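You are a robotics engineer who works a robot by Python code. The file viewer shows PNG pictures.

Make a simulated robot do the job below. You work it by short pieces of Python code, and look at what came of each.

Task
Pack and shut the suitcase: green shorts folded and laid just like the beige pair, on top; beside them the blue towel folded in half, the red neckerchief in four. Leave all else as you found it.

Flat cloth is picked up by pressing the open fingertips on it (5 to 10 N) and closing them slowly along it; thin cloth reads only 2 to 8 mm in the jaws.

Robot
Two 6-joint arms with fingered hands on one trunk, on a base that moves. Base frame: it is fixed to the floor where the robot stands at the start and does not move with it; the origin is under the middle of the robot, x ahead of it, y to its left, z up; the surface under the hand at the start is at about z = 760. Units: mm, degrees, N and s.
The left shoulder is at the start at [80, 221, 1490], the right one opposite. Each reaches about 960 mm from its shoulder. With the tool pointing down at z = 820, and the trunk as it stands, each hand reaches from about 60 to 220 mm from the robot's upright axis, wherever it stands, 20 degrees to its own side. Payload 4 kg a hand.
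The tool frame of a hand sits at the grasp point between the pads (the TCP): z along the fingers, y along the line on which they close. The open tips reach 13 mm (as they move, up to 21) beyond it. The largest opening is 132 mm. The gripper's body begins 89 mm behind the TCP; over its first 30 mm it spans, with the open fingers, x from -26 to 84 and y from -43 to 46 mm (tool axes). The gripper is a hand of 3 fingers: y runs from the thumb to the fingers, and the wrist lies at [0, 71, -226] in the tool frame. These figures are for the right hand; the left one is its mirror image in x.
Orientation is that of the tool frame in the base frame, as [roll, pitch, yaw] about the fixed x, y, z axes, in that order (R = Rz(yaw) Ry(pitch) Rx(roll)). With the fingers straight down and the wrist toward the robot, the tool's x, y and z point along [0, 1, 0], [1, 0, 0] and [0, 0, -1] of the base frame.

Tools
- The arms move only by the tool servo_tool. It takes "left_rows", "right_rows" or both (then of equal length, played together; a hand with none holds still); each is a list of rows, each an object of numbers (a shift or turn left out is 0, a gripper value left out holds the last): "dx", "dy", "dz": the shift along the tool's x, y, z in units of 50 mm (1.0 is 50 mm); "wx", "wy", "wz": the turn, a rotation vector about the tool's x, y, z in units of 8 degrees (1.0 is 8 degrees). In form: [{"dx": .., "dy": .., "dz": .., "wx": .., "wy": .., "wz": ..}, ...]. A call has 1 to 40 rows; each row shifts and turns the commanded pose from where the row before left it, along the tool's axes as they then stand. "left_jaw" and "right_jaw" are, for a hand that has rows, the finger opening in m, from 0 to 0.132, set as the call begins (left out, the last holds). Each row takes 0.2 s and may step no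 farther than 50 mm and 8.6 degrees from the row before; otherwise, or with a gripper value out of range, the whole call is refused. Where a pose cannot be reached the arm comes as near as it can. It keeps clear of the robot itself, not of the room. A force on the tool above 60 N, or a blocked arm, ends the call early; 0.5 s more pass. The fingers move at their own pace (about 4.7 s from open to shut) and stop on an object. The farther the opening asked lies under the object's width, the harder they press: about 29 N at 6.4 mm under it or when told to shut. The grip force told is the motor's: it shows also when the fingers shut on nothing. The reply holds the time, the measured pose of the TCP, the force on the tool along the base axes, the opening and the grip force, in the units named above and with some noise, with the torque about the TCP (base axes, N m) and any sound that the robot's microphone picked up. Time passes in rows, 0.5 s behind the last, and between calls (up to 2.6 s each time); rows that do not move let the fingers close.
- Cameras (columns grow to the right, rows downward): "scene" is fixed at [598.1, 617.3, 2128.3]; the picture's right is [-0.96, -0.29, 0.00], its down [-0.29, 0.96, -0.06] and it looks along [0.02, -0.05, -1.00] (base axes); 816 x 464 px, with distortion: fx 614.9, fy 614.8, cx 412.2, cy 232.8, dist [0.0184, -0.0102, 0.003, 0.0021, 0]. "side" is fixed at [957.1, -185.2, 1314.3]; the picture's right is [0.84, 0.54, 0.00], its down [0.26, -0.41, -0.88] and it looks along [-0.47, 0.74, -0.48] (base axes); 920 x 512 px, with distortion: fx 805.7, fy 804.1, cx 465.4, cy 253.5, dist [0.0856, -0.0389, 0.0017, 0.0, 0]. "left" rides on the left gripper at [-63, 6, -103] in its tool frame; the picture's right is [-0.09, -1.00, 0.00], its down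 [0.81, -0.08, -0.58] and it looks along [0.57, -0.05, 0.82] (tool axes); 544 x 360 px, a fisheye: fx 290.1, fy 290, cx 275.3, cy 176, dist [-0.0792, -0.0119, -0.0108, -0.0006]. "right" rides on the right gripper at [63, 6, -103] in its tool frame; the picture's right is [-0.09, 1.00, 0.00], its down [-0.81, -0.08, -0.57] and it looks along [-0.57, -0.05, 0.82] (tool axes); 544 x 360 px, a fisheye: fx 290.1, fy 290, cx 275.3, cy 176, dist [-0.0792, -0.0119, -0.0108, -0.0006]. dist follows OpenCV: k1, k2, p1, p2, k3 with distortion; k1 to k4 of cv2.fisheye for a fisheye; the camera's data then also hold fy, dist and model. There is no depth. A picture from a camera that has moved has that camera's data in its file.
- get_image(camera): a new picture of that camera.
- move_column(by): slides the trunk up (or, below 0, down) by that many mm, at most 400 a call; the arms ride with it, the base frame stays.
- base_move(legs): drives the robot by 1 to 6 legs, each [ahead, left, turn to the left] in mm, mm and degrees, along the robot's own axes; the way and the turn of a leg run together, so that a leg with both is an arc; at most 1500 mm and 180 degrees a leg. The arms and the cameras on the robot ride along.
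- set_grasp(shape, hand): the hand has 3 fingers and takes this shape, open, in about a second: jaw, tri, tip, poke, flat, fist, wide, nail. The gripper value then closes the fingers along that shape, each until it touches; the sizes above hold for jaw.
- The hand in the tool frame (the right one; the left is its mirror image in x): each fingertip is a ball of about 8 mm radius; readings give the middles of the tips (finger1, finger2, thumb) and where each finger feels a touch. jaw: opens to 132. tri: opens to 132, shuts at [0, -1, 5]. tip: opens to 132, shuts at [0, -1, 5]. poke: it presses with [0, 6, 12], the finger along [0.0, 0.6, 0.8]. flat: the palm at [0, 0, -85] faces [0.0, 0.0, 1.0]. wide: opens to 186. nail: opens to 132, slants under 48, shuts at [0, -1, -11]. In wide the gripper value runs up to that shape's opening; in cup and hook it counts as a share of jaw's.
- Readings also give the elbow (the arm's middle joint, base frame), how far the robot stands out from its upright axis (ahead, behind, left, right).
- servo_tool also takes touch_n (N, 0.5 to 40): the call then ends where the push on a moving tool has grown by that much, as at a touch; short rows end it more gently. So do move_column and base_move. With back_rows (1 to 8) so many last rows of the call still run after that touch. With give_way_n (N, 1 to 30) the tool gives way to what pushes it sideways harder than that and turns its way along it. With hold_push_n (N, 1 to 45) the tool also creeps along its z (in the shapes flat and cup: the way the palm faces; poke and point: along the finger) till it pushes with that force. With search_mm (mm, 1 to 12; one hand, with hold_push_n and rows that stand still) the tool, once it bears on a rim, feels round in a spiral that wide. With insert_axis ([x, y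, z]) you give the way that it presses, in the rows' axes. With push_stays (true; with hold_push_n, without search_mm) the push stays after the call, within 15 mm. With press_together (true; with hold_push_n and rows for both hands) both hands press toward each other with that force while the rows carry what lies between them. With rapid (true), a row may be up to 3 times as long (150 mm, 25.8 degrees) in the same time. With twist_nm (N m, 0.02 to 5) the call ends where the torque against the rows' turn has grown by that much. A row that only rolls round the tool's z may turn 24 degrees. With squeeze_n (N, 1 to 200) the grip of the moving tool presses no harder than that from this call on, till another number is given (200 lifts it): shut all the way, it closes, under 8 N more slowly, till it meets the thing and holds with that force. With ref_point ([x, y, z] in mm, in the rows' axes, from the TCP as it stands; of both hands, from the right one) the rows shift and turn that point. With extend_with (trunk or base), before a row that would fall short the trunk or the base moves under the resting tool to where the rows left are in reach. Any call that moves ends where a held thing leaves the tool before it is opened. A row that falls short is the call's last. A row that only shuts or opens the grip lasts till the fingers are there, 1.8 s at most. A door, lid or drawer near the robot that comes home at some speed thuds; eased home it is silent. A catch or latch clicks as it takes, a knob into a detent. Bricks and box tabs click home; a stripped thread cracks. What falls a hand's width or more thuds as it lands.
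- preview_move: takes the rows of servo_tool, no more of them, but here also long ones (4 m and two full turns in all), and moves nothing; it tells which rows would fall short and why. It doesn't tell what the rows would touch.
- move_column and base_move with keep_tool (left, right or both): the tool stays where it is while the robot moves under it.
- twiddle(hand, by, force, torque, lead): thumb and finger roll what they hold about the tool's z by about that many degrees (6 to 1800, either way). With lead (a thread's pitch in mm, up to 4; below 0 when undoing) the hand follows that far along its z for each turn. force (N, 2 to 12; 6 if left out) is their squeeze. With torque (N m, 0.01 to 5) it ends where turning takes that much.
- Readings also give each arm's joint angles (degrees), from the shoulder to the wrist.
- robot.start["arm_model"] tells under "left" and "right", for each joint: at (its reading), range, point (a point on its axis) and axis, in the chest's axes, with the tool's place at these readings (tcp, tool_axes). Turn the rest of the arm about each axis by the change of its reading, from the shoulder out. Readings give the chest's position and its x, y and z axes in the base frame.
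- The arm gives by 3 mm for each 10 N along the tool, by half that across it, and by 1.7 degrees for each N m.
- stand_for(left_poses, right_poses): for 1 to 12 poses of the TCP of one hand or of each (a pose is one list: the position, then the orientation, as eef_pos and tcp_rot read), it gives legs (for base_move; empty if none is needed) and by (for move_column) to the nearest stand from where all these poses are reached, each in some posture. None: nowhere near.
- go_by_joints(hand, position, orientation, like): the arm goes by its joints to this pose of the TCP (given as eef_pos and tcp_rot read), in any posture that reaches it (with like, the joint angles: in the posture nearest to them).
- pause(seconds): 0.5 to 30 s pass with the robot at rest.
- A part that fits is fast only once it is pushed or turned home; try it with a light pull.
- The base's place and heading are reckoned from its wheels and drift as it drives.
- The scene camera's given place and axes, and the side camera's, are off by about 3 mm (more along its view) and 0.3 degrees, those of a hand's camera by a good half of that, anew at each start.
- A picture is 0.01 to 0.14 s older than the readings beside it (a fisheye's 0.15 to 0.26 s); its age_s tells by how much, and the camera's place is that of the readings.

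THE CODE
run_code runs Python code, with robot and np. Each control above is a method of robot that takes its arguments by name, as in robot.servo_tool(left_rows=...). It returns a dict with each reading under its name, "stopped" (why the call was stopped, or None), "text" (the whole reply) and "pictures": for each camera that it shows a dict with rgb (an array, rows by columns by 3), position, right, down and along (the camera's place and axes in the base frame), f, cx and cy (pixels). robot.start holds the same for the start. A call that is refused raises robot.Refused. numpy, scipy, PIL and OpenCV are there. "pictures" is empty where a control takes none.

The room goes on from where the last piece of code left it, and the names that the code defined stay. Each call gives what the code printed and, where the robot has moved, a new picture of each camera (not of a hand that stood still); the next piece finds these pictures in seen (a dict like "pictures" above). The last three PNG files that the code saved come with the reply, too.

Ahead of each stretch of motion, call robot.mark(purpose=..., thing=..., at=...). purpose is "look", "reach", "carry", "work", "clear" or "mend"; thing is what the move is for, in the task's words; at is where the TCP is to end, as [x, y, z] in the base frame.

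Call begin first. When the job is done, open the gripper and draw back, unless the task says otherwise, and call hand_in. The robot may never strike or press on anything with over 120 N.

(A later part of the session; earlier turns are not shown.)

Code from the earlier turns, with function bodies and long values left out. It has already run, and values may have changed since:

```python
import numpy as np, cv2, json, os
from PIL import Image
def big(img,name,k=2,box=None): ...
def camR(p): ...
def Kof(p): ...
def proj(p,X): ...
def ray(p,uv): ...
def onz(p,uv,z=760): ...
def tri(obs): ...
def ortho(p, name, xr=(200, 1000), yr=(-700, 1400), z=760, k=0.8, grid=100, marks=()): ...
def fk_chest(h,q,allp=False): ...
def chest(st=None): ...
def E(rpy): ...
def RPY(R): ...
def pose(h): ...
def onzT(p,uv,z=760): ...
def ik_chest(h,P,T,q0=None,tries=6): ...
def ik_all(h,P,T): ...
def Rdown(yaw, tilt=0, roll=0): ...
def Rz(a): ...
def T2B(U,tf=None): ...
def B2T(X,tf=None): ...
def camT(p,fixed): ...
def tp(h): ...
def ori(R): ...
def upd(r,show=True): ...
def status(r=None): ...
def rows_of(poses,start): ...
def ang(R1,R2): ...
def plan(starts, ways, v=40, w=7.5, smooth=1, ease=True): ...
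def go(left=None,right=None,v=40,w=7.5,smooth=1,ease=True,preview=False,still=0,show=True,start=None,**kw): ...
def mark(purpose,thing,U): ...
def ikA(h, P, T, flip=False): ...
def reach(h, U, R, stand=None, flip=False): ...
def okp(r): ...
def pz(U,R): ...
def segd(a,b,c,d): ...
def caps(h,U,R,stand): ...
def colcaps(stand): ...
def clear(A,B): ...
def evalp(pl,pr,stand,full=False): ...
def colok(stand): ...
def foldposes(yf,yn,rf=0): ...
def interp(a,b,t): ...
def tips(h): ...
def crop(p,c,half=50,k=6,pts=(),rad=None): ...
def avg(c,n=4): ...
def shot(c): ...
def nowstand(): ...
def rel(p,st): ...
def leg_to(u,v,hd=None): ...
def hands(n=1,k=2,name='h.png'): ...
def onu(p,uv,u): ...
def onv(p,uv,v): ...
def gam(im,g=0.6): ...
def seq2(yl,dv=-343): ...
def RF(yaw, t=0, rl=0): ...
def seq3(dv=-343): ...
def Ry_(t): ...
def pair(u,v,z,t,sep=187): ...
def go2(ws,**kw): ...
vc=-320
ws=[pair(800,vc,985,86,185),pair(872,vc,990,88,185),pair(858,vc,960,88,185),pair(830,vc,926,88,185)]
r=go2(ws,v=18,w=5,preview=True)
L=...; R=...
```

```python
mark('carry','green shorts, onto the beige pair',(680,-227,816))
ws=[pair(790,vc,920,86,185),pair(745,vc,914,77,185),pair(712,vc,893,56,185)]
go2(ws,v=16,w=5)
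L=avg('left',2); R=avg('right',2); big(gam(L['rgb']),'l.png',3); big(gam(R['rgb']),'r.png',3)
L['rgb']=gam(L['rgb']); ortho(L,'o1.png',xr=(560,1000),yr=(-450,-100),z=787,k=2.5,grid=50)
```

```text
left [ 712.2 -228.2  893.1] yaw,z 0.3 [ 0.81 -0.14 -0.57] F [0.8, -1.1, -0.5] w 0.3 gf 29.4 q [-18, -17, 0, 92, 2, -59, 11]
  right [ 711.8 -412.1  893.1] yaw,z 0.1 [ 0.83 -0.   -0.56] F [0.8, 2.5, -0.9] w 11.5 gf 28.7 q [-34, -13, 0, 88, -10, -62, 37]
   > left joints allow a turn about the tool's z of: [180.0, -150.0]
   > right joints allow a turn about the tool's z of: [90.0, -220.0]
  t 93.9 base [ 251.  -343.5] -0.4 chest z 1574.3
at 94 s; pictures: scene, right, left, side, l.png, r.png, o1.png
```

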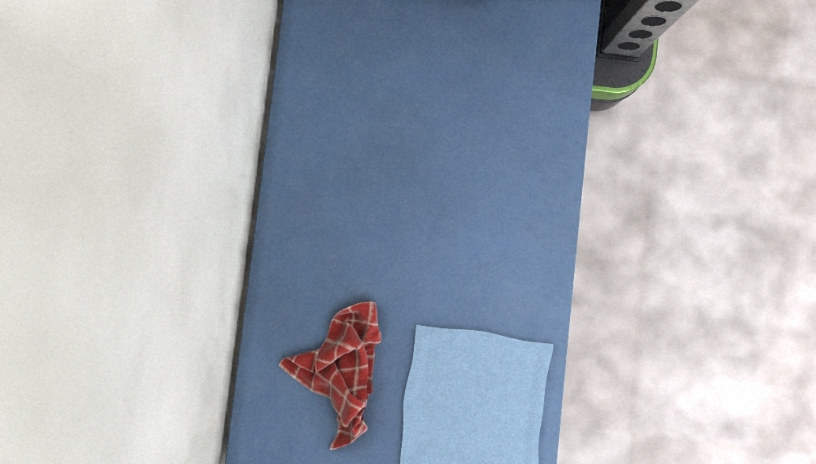

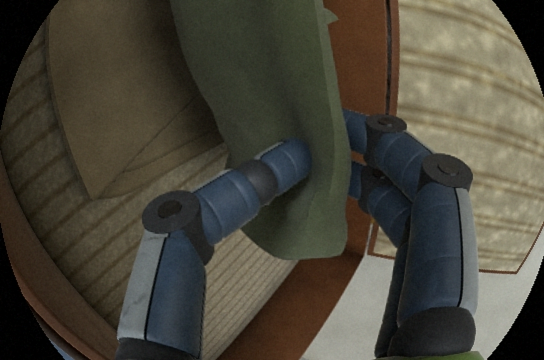

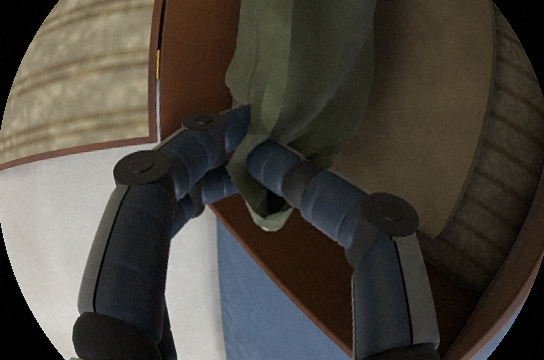

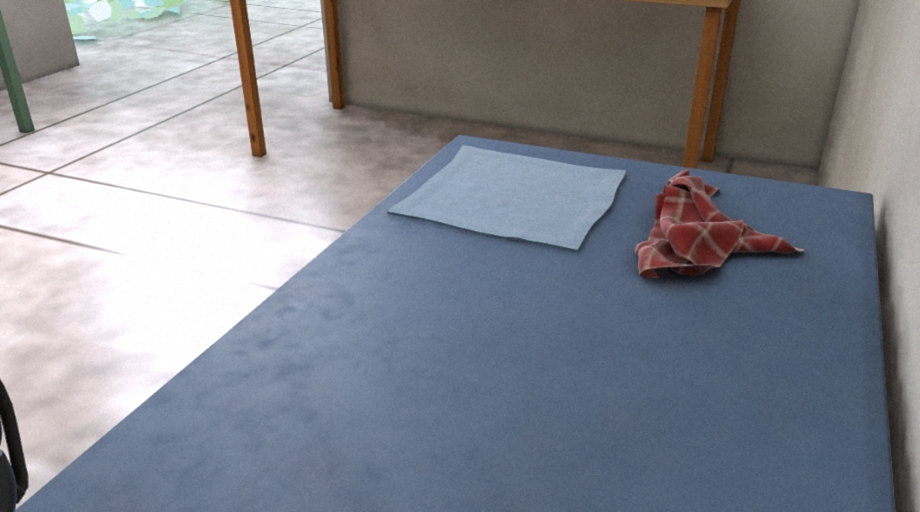

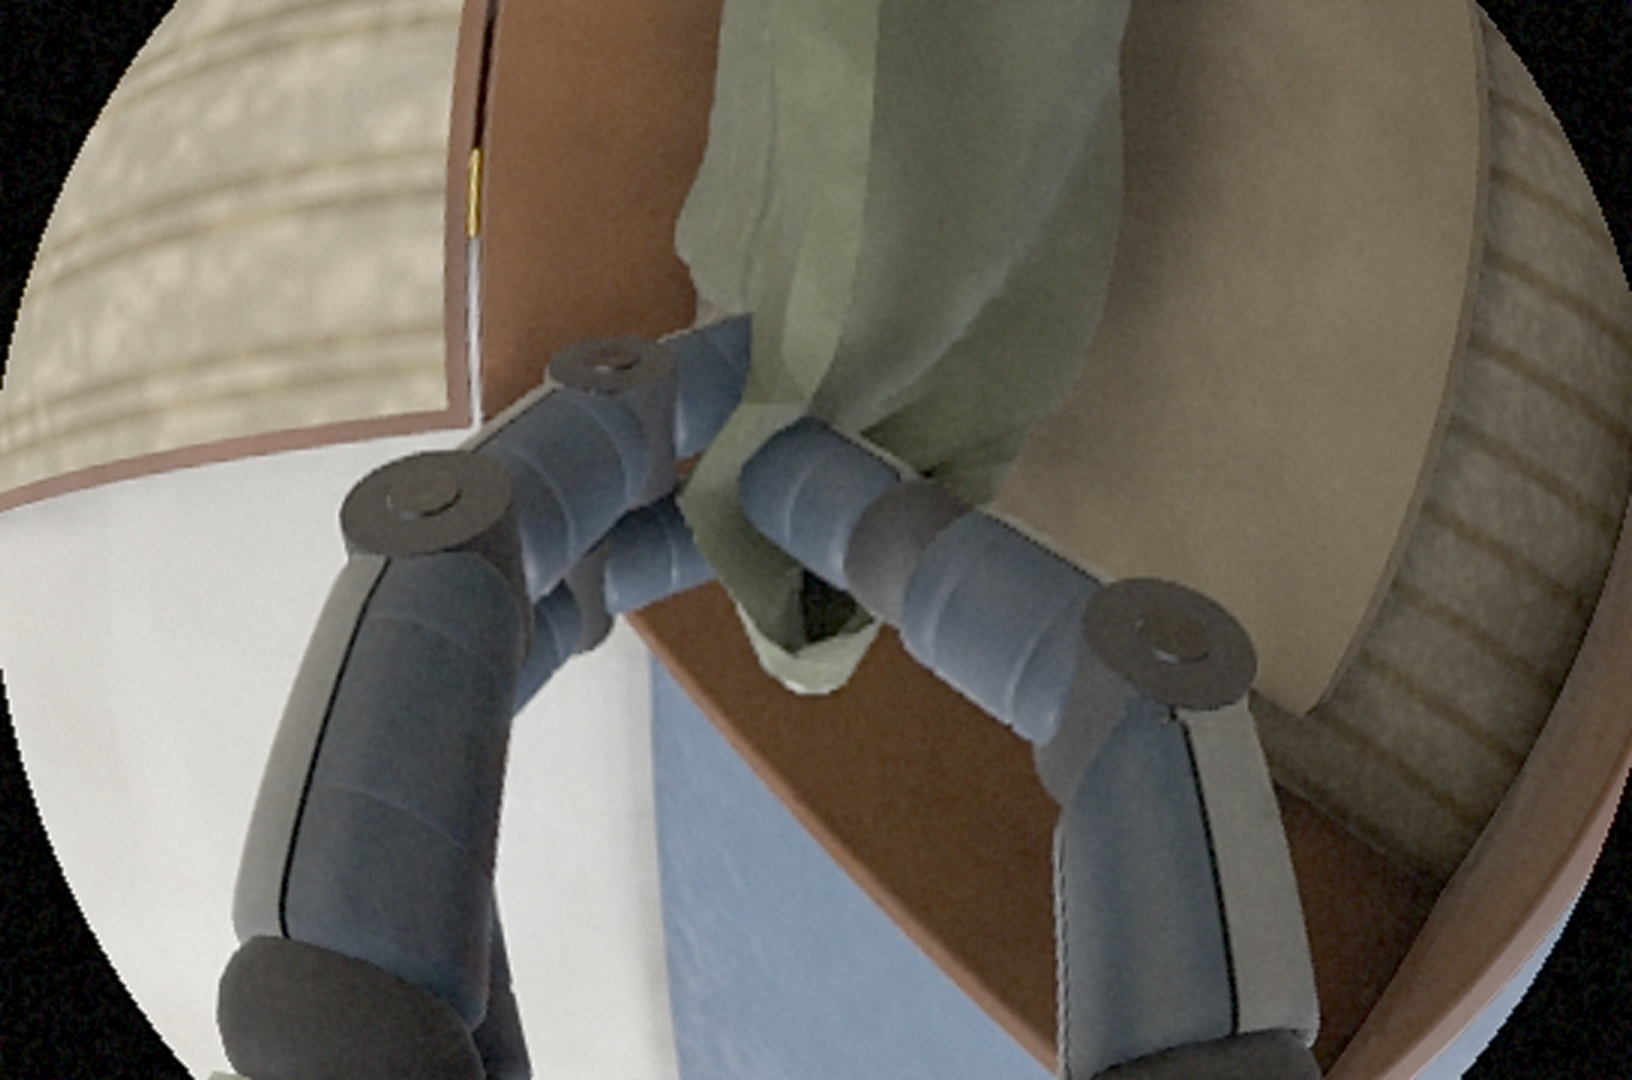

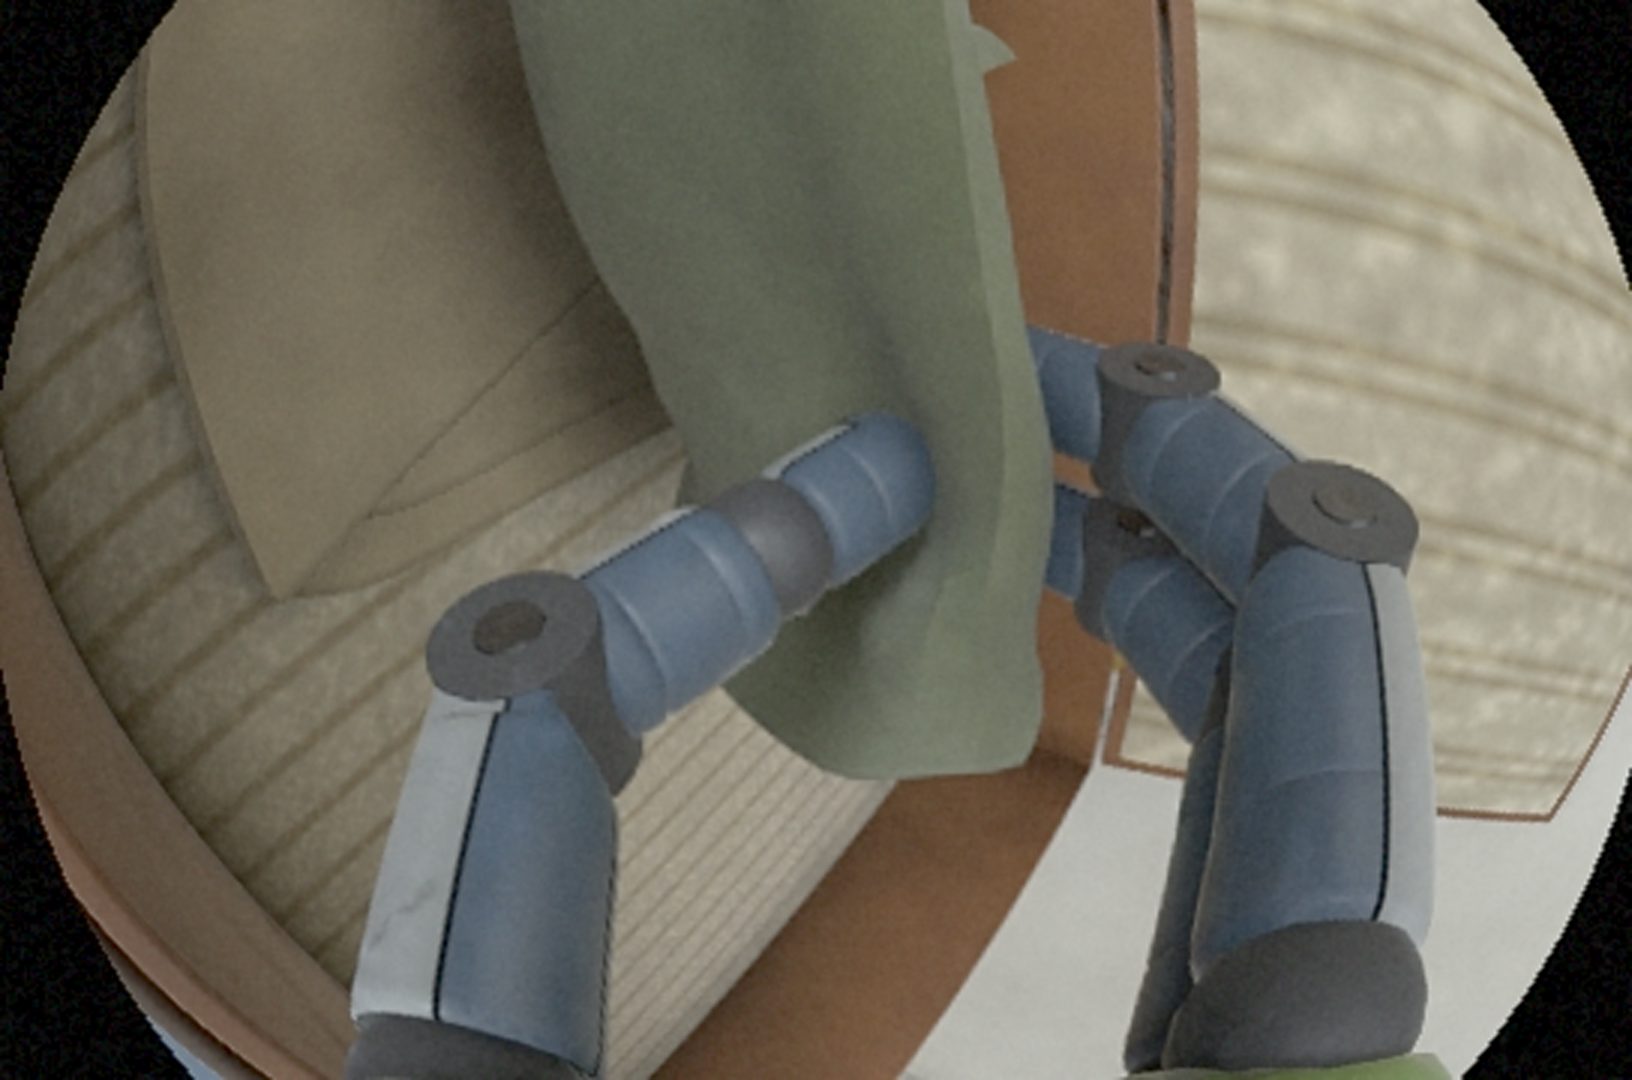

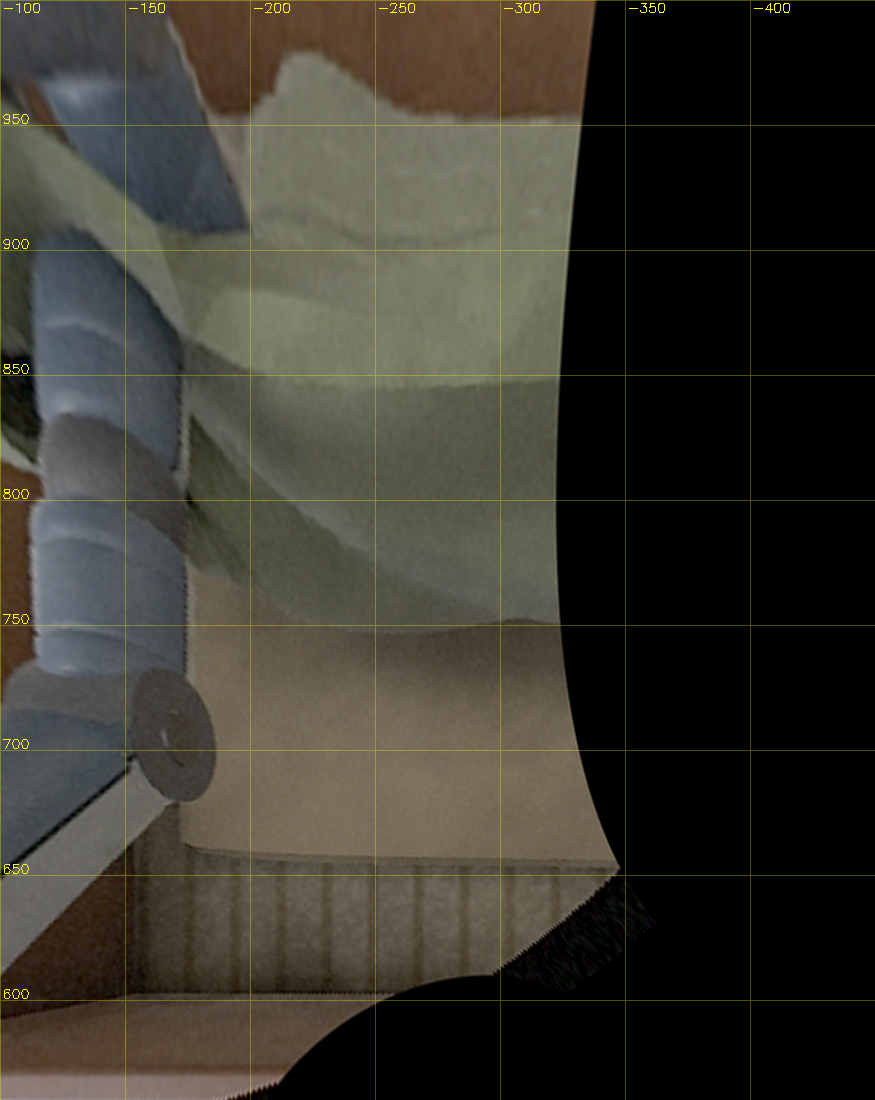

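```python
ws=[pair(690,vc,858,21,185),pair(677,vc,810,2,185)]
go2(ws,v=14,w=6,touch_n=8)
L=avg('left',2); R=avg('right',2)
L['rgb']=gam(L['rgb']); R['rgb']=gam(R['rgb']); ortho(L,'o1.png',xr=(560,1000),yr=(-400,-100),z=790,k=2.5,grid=50); ortho(R,'o2.png',xr=(560,1000),yr=(-550,-250),z=790,k=2.5,grid=50)
```

```text
left [ 677.6 -226.7  812.3] yaw,z -0.2 [ 0.03 -0.14 -0.99] F [-0.8, -1.3, 4.3] w 0.0 gf 29.2 q [-10, 13, 0, 52, 13, -102, 6]
  right [ 677.3 -411.6  812. ] yaw,z 0.3 [ 0.04  0.01 -1.  ] F [-0.5, 3.8, 4.5] w 11.2 gf 28.8 q [-21, 16, 0, 48, 12, -99, 18]
   > left joints allow a turn about the tool's z of: [180.0, -160.0]
   > right joints allow a turn about the tool's z of: [150.0, -190.0]
  t 98.3 base [ 251.  -343.5] -0.4 chest z 1574.4
at 99 s; pictures: scene, right, left, side, o1.png, o2.png
```

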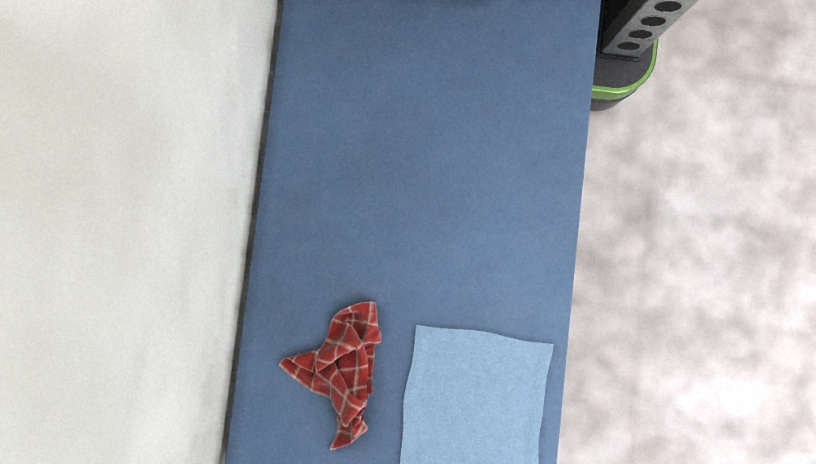

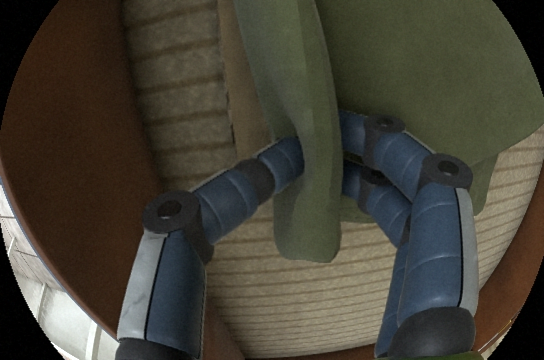

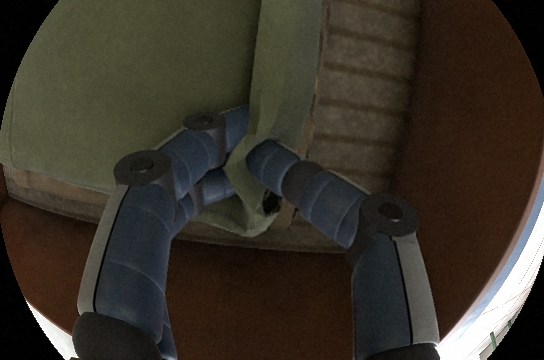

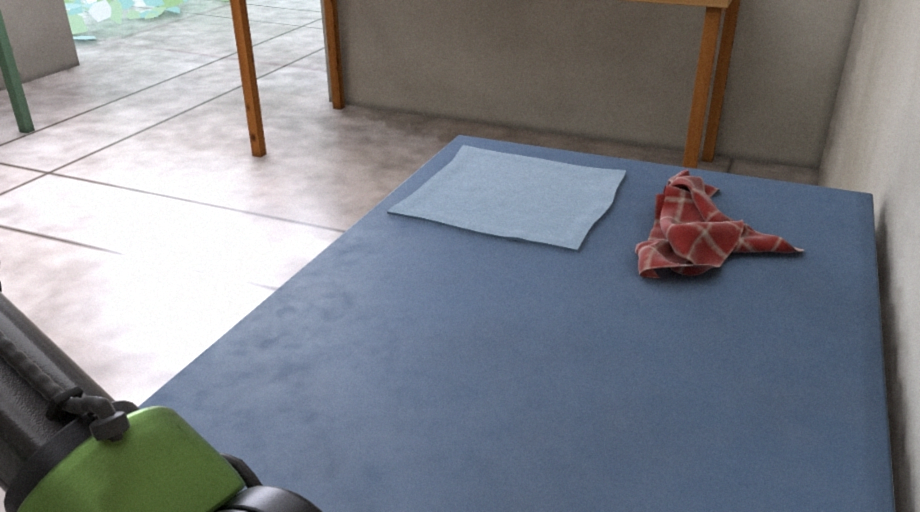

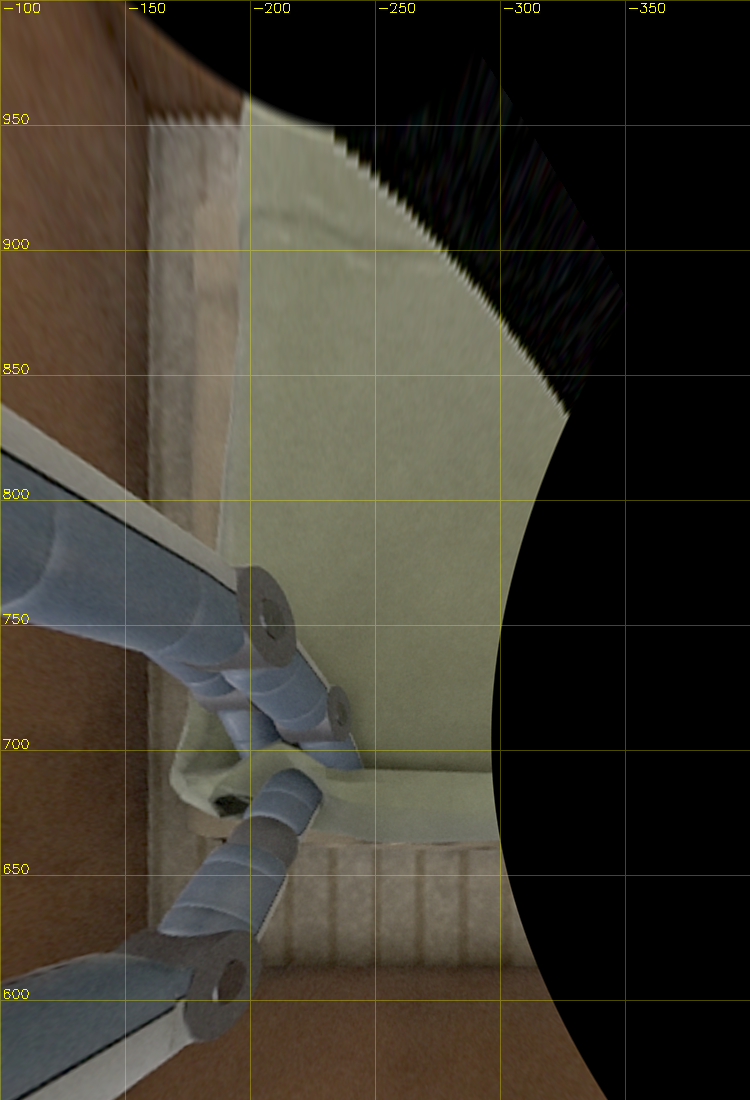

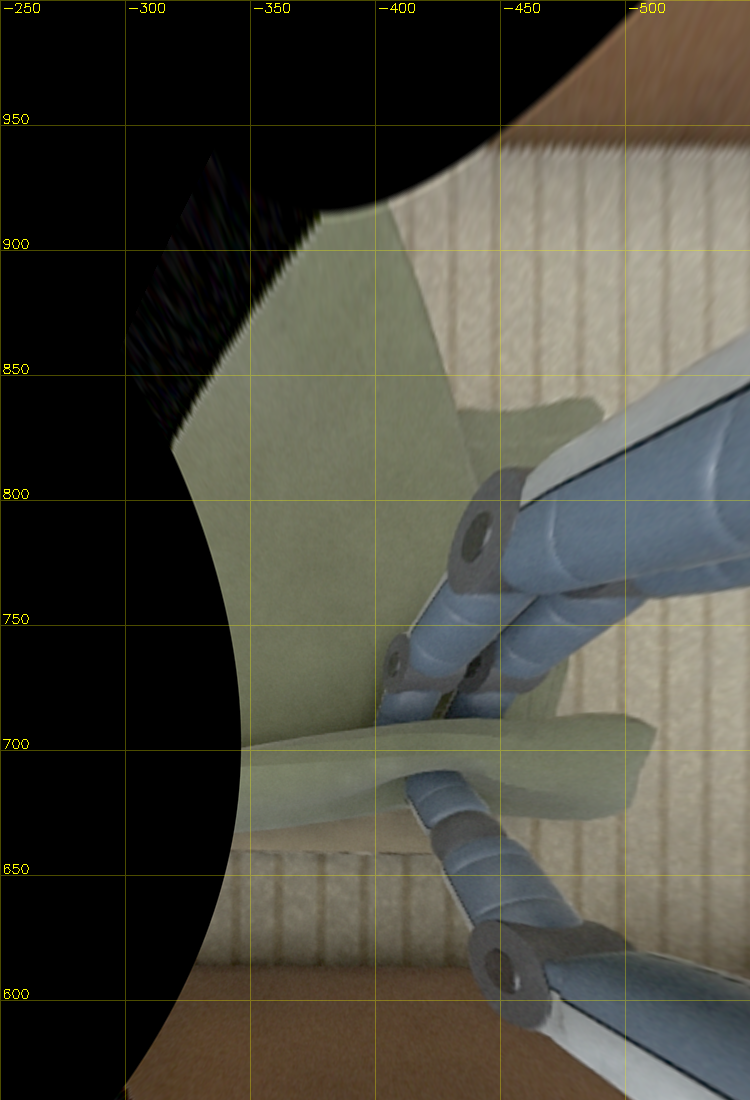

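```python
go2([pair(677,vc+15,820,2,184)],v=8,show=False)
mark('clear','green shorts',(690,-213,940))
go2([pair(680,vc+15,823,1,184)],v=8,still=4,left_jaw=0.038,right_jaw=0.045,touch_n=10)
go2([pair(682,vc+15,865,4,186),pair(700,vc+10,950,30,200)],v=22,w=6)
L=avg('left',2); R=avg('right',2)
L['rgb']=gam(L['rgb']); R['rgb']=gam(R['rgb']); ortho(L,'o1.png',xr=(560,1000),yr=(-400,-100),z=795,k=2.5,grid=50); ortho(R,'o2.png',xr=(560,1000),yr=(-800,-250),z=790,k=2.5,grid=50)
```

```text
left [ 680.  -212.   822.9] yaw,z -0.3 [ 0.   -0.14 -0.99] F [-2.9, 0.6, -0.9] w 38.5 gf 0.1 q [-8, 12, 0, 55, 12, -106, 4]
  right [ 679.8 -397.3  822.7] yaw,z 0.0 [ 0.02 -0.01 -1.  ] F [-0.1, 0.2, -0.1] w 45.5 gf 0.1 q [-22, 18, 0, 47, 14, -102, 20]
   > left joints allow a turn about the tool's z of: [180.0, -170.0]
   > right joints allow a turn about the tool's z of: [150.0, -200.0]
  t 101.7 base [ 250.9 -343.5] -0.4 chest z 1574.3
  left [ 700.3 -210.3  950.4] yaw,z -0.4 [ 0.47 -0.14 -0.87] F [-0.5, 0.6, -0.5] w 38.5 gf 0.1 q [-10, -9, 0, 102, 8, -104, 7]
  right [ 699.5 -410.5  949.3] yaw,z -0.1 [ 0.5   0.01 -0.87] F [0.2, 1.3, -0.2] w 45.1 gf 0.1 q [-26, -5, 0, 98, 5, -102, 26]
   > left joints allow a turn about the tool's z of: [180.0, -160.0]
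   > right joints allow a turn about the tool's z of: [130.0, -200.0]
  t 104.7 base [ 251.  -343.5] -0.4 chest z 1574.3
at 105 s; pictures: scene, right, left, side, o1.png, o2.png
```

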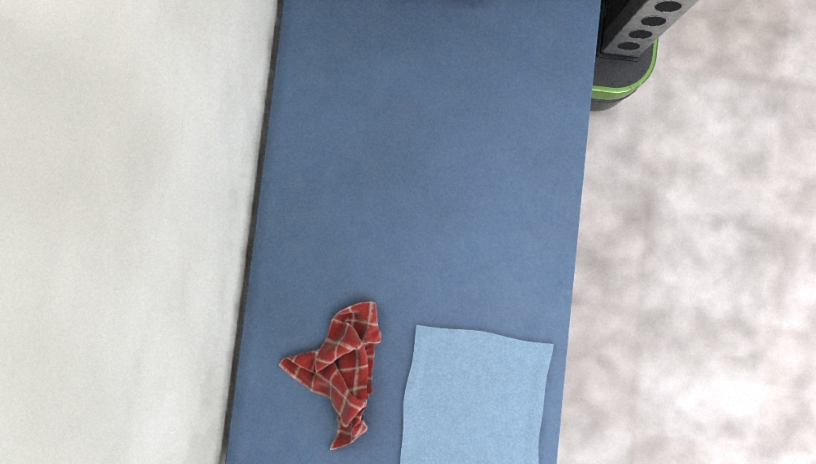

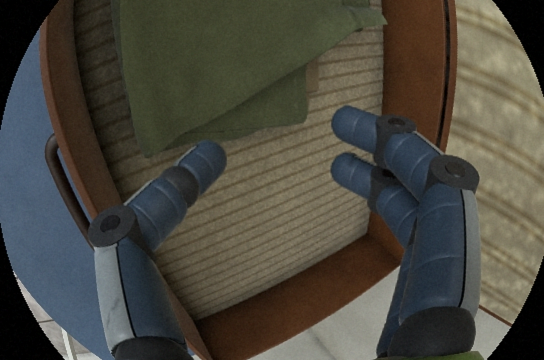

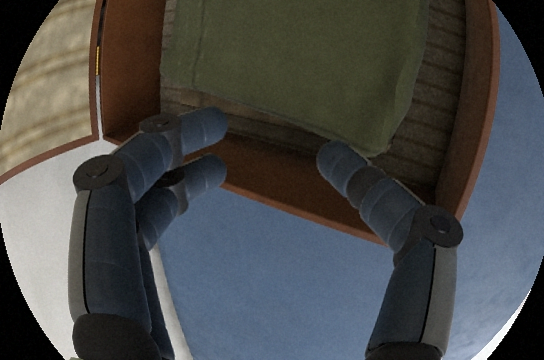

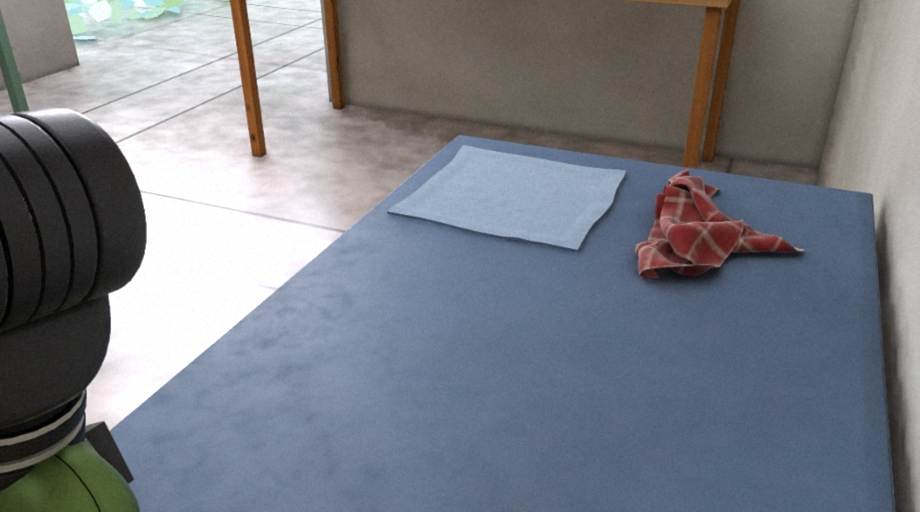

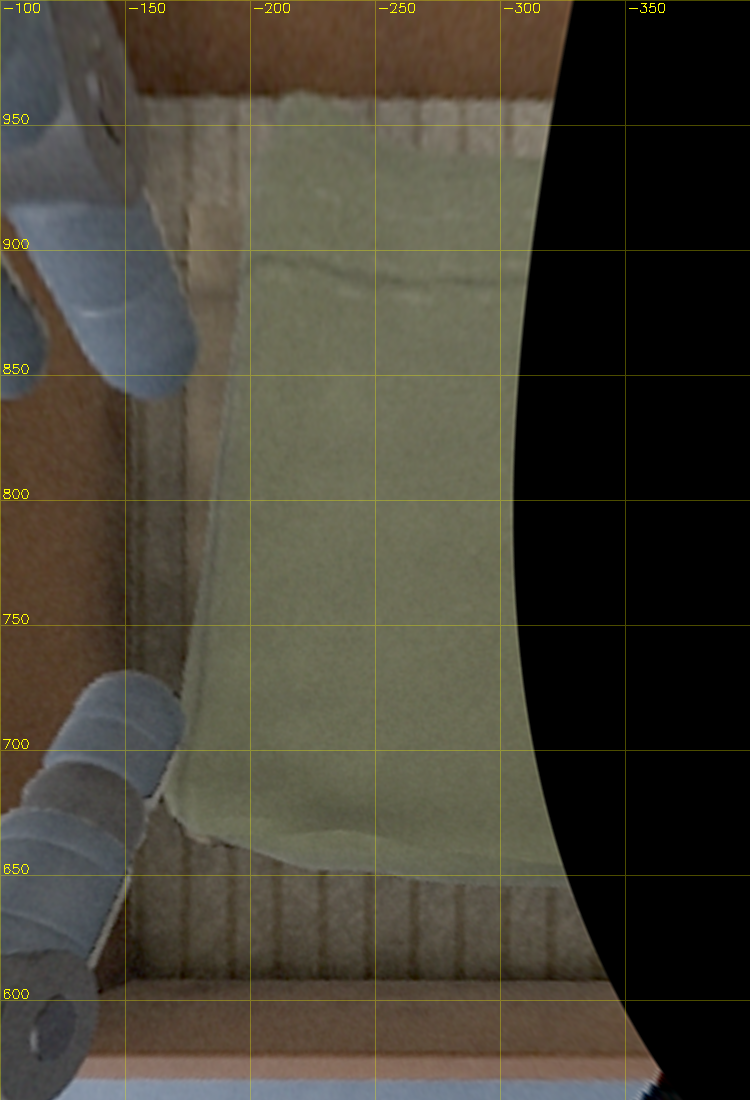

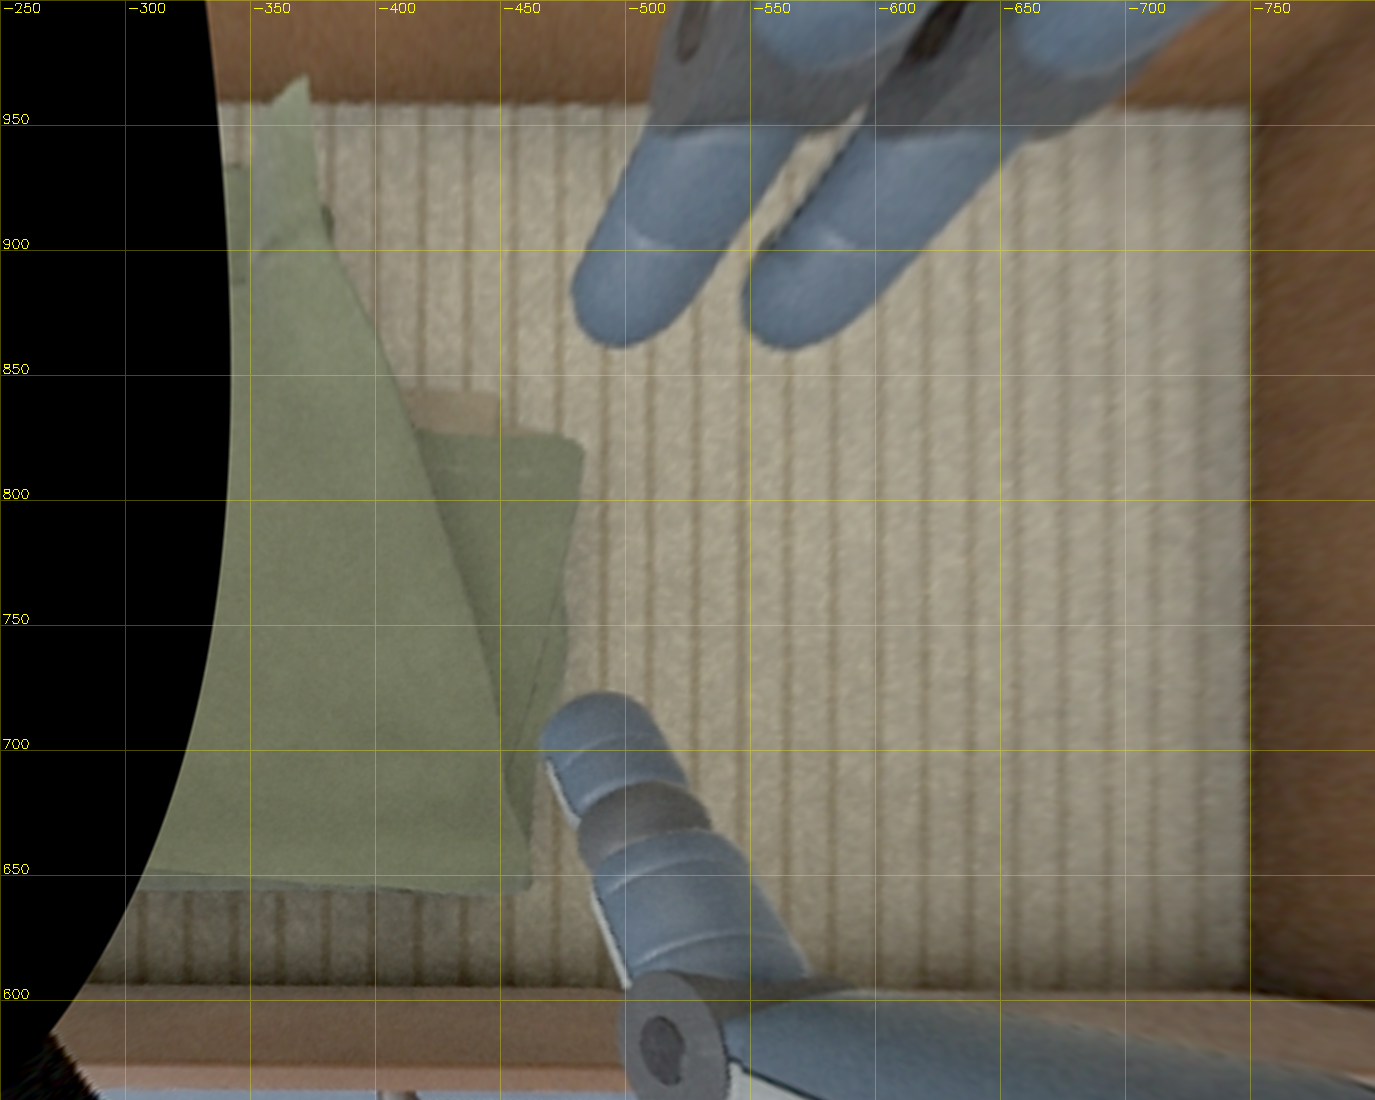

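```python
S=avg('scene',6); Dd=avg('side',6)
ortho(S,'o1.png',xr=(330,1060),yr=(520,1020),z=762,k=2,grid=50)
ortho(Dd,'o2.png',xr=(330,1060),yr=(520,1020),z=762,k=2,grid=50)
big(gam(Dd['rgb'],0.8),'d.png',7,(625,160,815,290))
print(onz(S,[(416.5,325),(553,344)],762),onz(Dd,[(579,248.5),(387.5,212),(464,146),(626.5,170)],762))
print(onz(Dd,[(458,135.5),(873,194)],760))
```

```text
[[673.6 626.6 762. ]
 [371.5 634.  762. ]] [[672.1 635.8 762. ]
 [365.1 638.2 762. ]
 [368.7 940.9 762. ]
 [672.3 941.9 762. ]]
[[ 335.2  991.8  760. ]
 [1055.5  994.3  760. ]]
at 105 s; pictures: o1.png, o2.png, d.png
```

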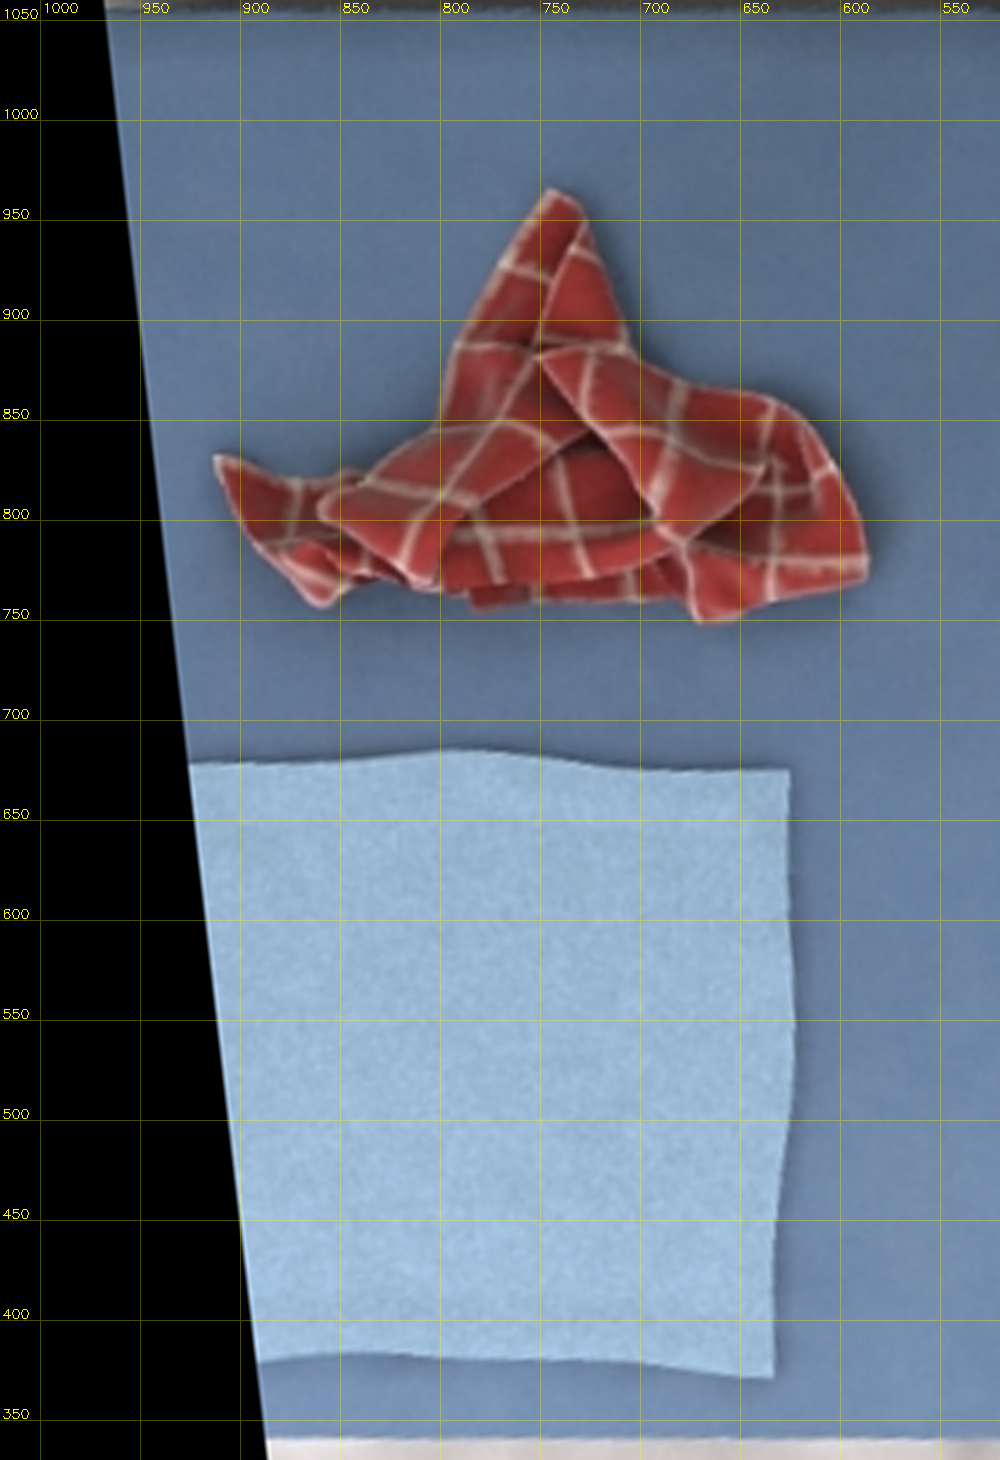

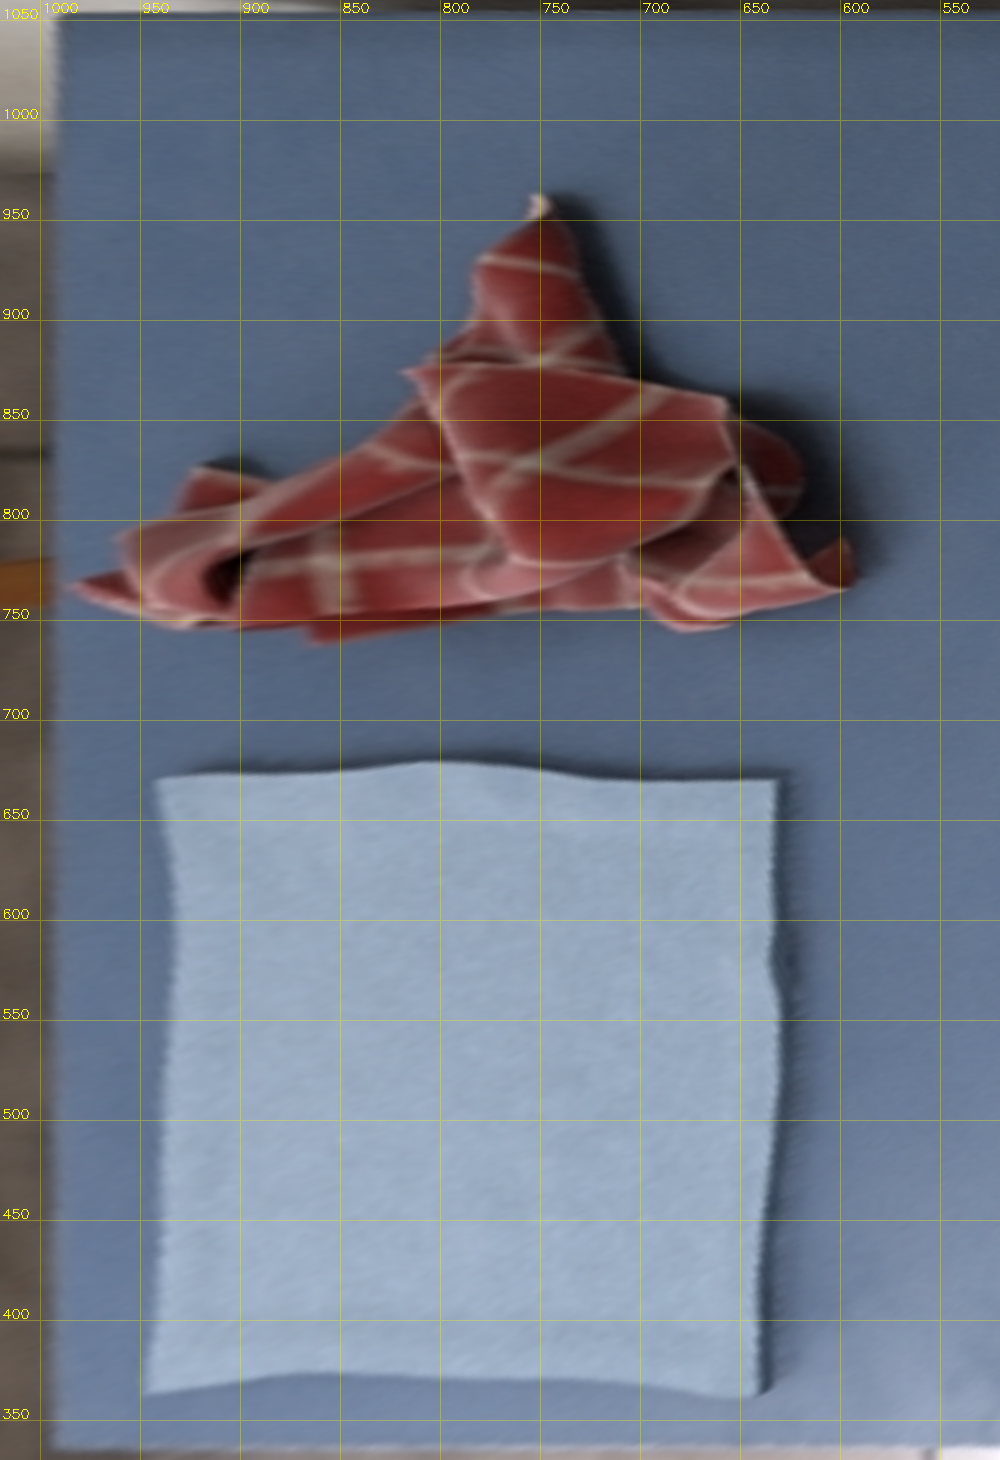

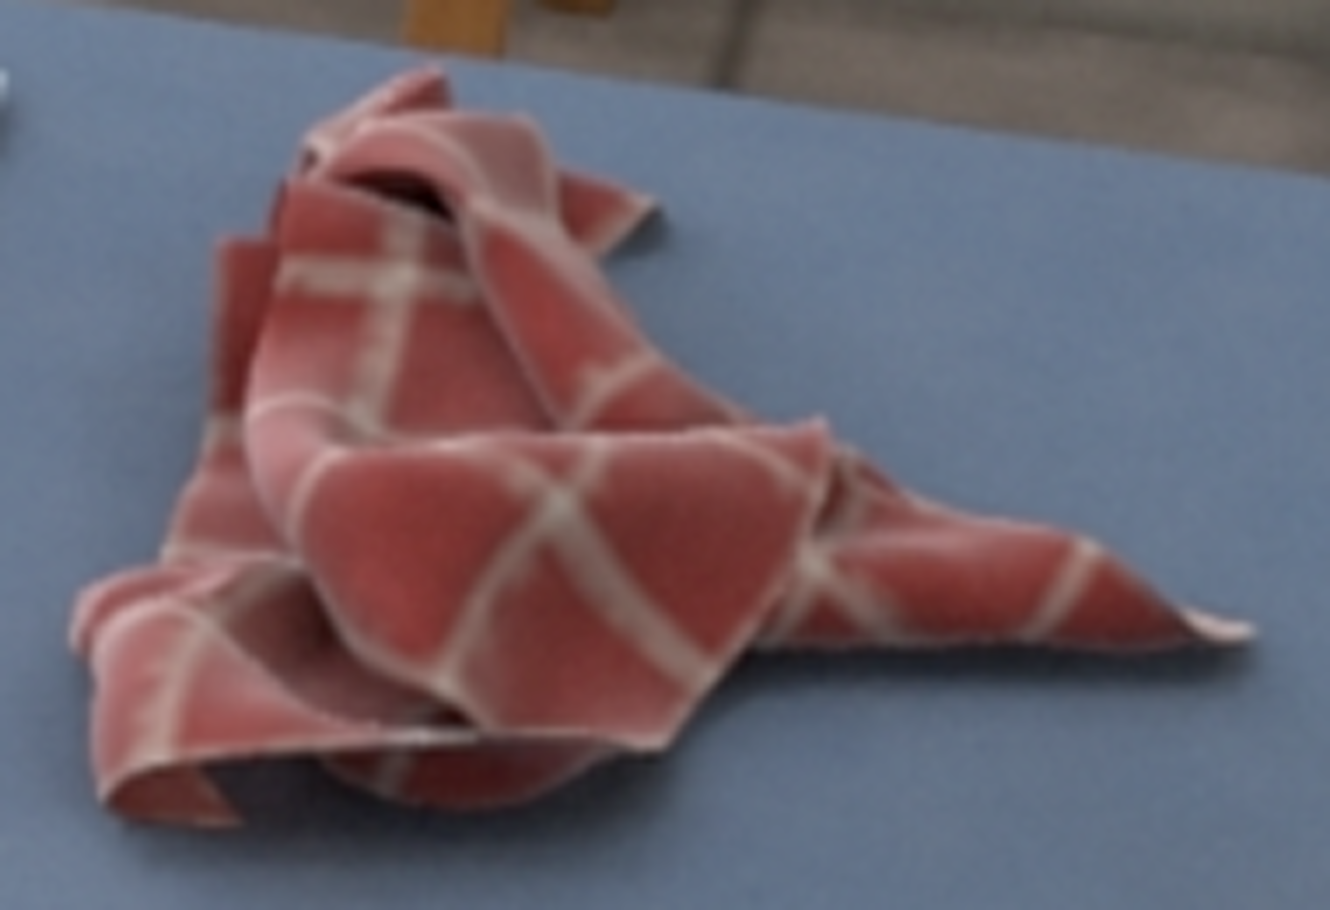

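```python
mark('reach','blue towel, near edge',(410,905,850))
l1=leg_to(35,300); n=nowstand(); d=Rz(-n[2])@np.array([0,490,0])
upd(robot.base_move(legs=[l1,[float(round(d[0],1)),float(round(d[1],1)),0]]))
WL=[((410,903,850),RF(0,8))]; WR=[((410,682,850),RF(0,8))]
r=go(left=WL,right=WR,preview=True)
if okp(r): go(left=WL,right=WR,left_jaw=0.04,right_jaw=0.04)
L=avg('left',2); R=avg('right',2); Dd=avg('side',3)
ortho(L,'o1.png',xr=(300,720),yr=(780,1020),z=762,k=2,grid=20); ortho(R,'o2.png',xr=(300,720),yr=(560,800),z=762,k=2,grid=20)
TL=tips('left'); TR=tips('right')
Image.fromarray(np.hstack([crop(Dd,proj(Dd,TL).mean(0),50,6,TL),crop(Dd,proj(Dd,TR).mean(0),50,6,TR)])).save('c.png')
```

```text
left [484.3 949.9 950.2] yaw,z 0.5 [ 0.47 -0.13 -0.87] F [-0.3, 0.4, -0.3] w 38.5 gf 0.0 q [-10, -9, 0, 102, 8, -104, 7]
  right [486.7 750.  949.7] yaw,z 0.8 [ 0.5   0.01 -0.87] F [0.4, 1.4, -0.4] w 45.1 gf 0.2 q [-26, -5, 0, 98, 5, -102, 26]
  t 111.0 base [ 34.8 812.3] 0.5 chest z 1574.3
5 rows: every row is in reach
left fingertips at the last pose, as now bent (base frame): [[267.0, 954.0, 849.0], [262.0, 977.0, 849.0], [211.0, 956.0, 842.0]]
right fingertips at the last pose, as now bent (base frame): [[307.0, 761.0, 850.0], [311.0, 738.0, 850.0], [247.0, 738.0, 842.0]]
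  left [410.4 900.8 850.1] yaw,z -0.0 [ 0.14  0.   -0.99] F [-1.4, 0.4, -0.2] w 39.9 gf 0.1 q [-22, -1, 0, 78, 12, -107, 22]
  right [410.2 680.5 849.4] yaw,z -0.0 [ 0.14  0.01 -0.99] F [-0.4, 1.0, -0.2] w 39.5 gf 0.0 q [-15, -4, 0, 81, 9, -107, 16]
   > left joints allow a turn about the tool's z of: [190.0, -140.0]
   > right joints allow a turn about the tool's z of: [150.0, -190.0]
  t 113.5 base [ 34.9 812.7] 0.5 chest z 1574.3
at 114 s; pictures: scene, right, left, side, o1.png, o2.png, c.png
```

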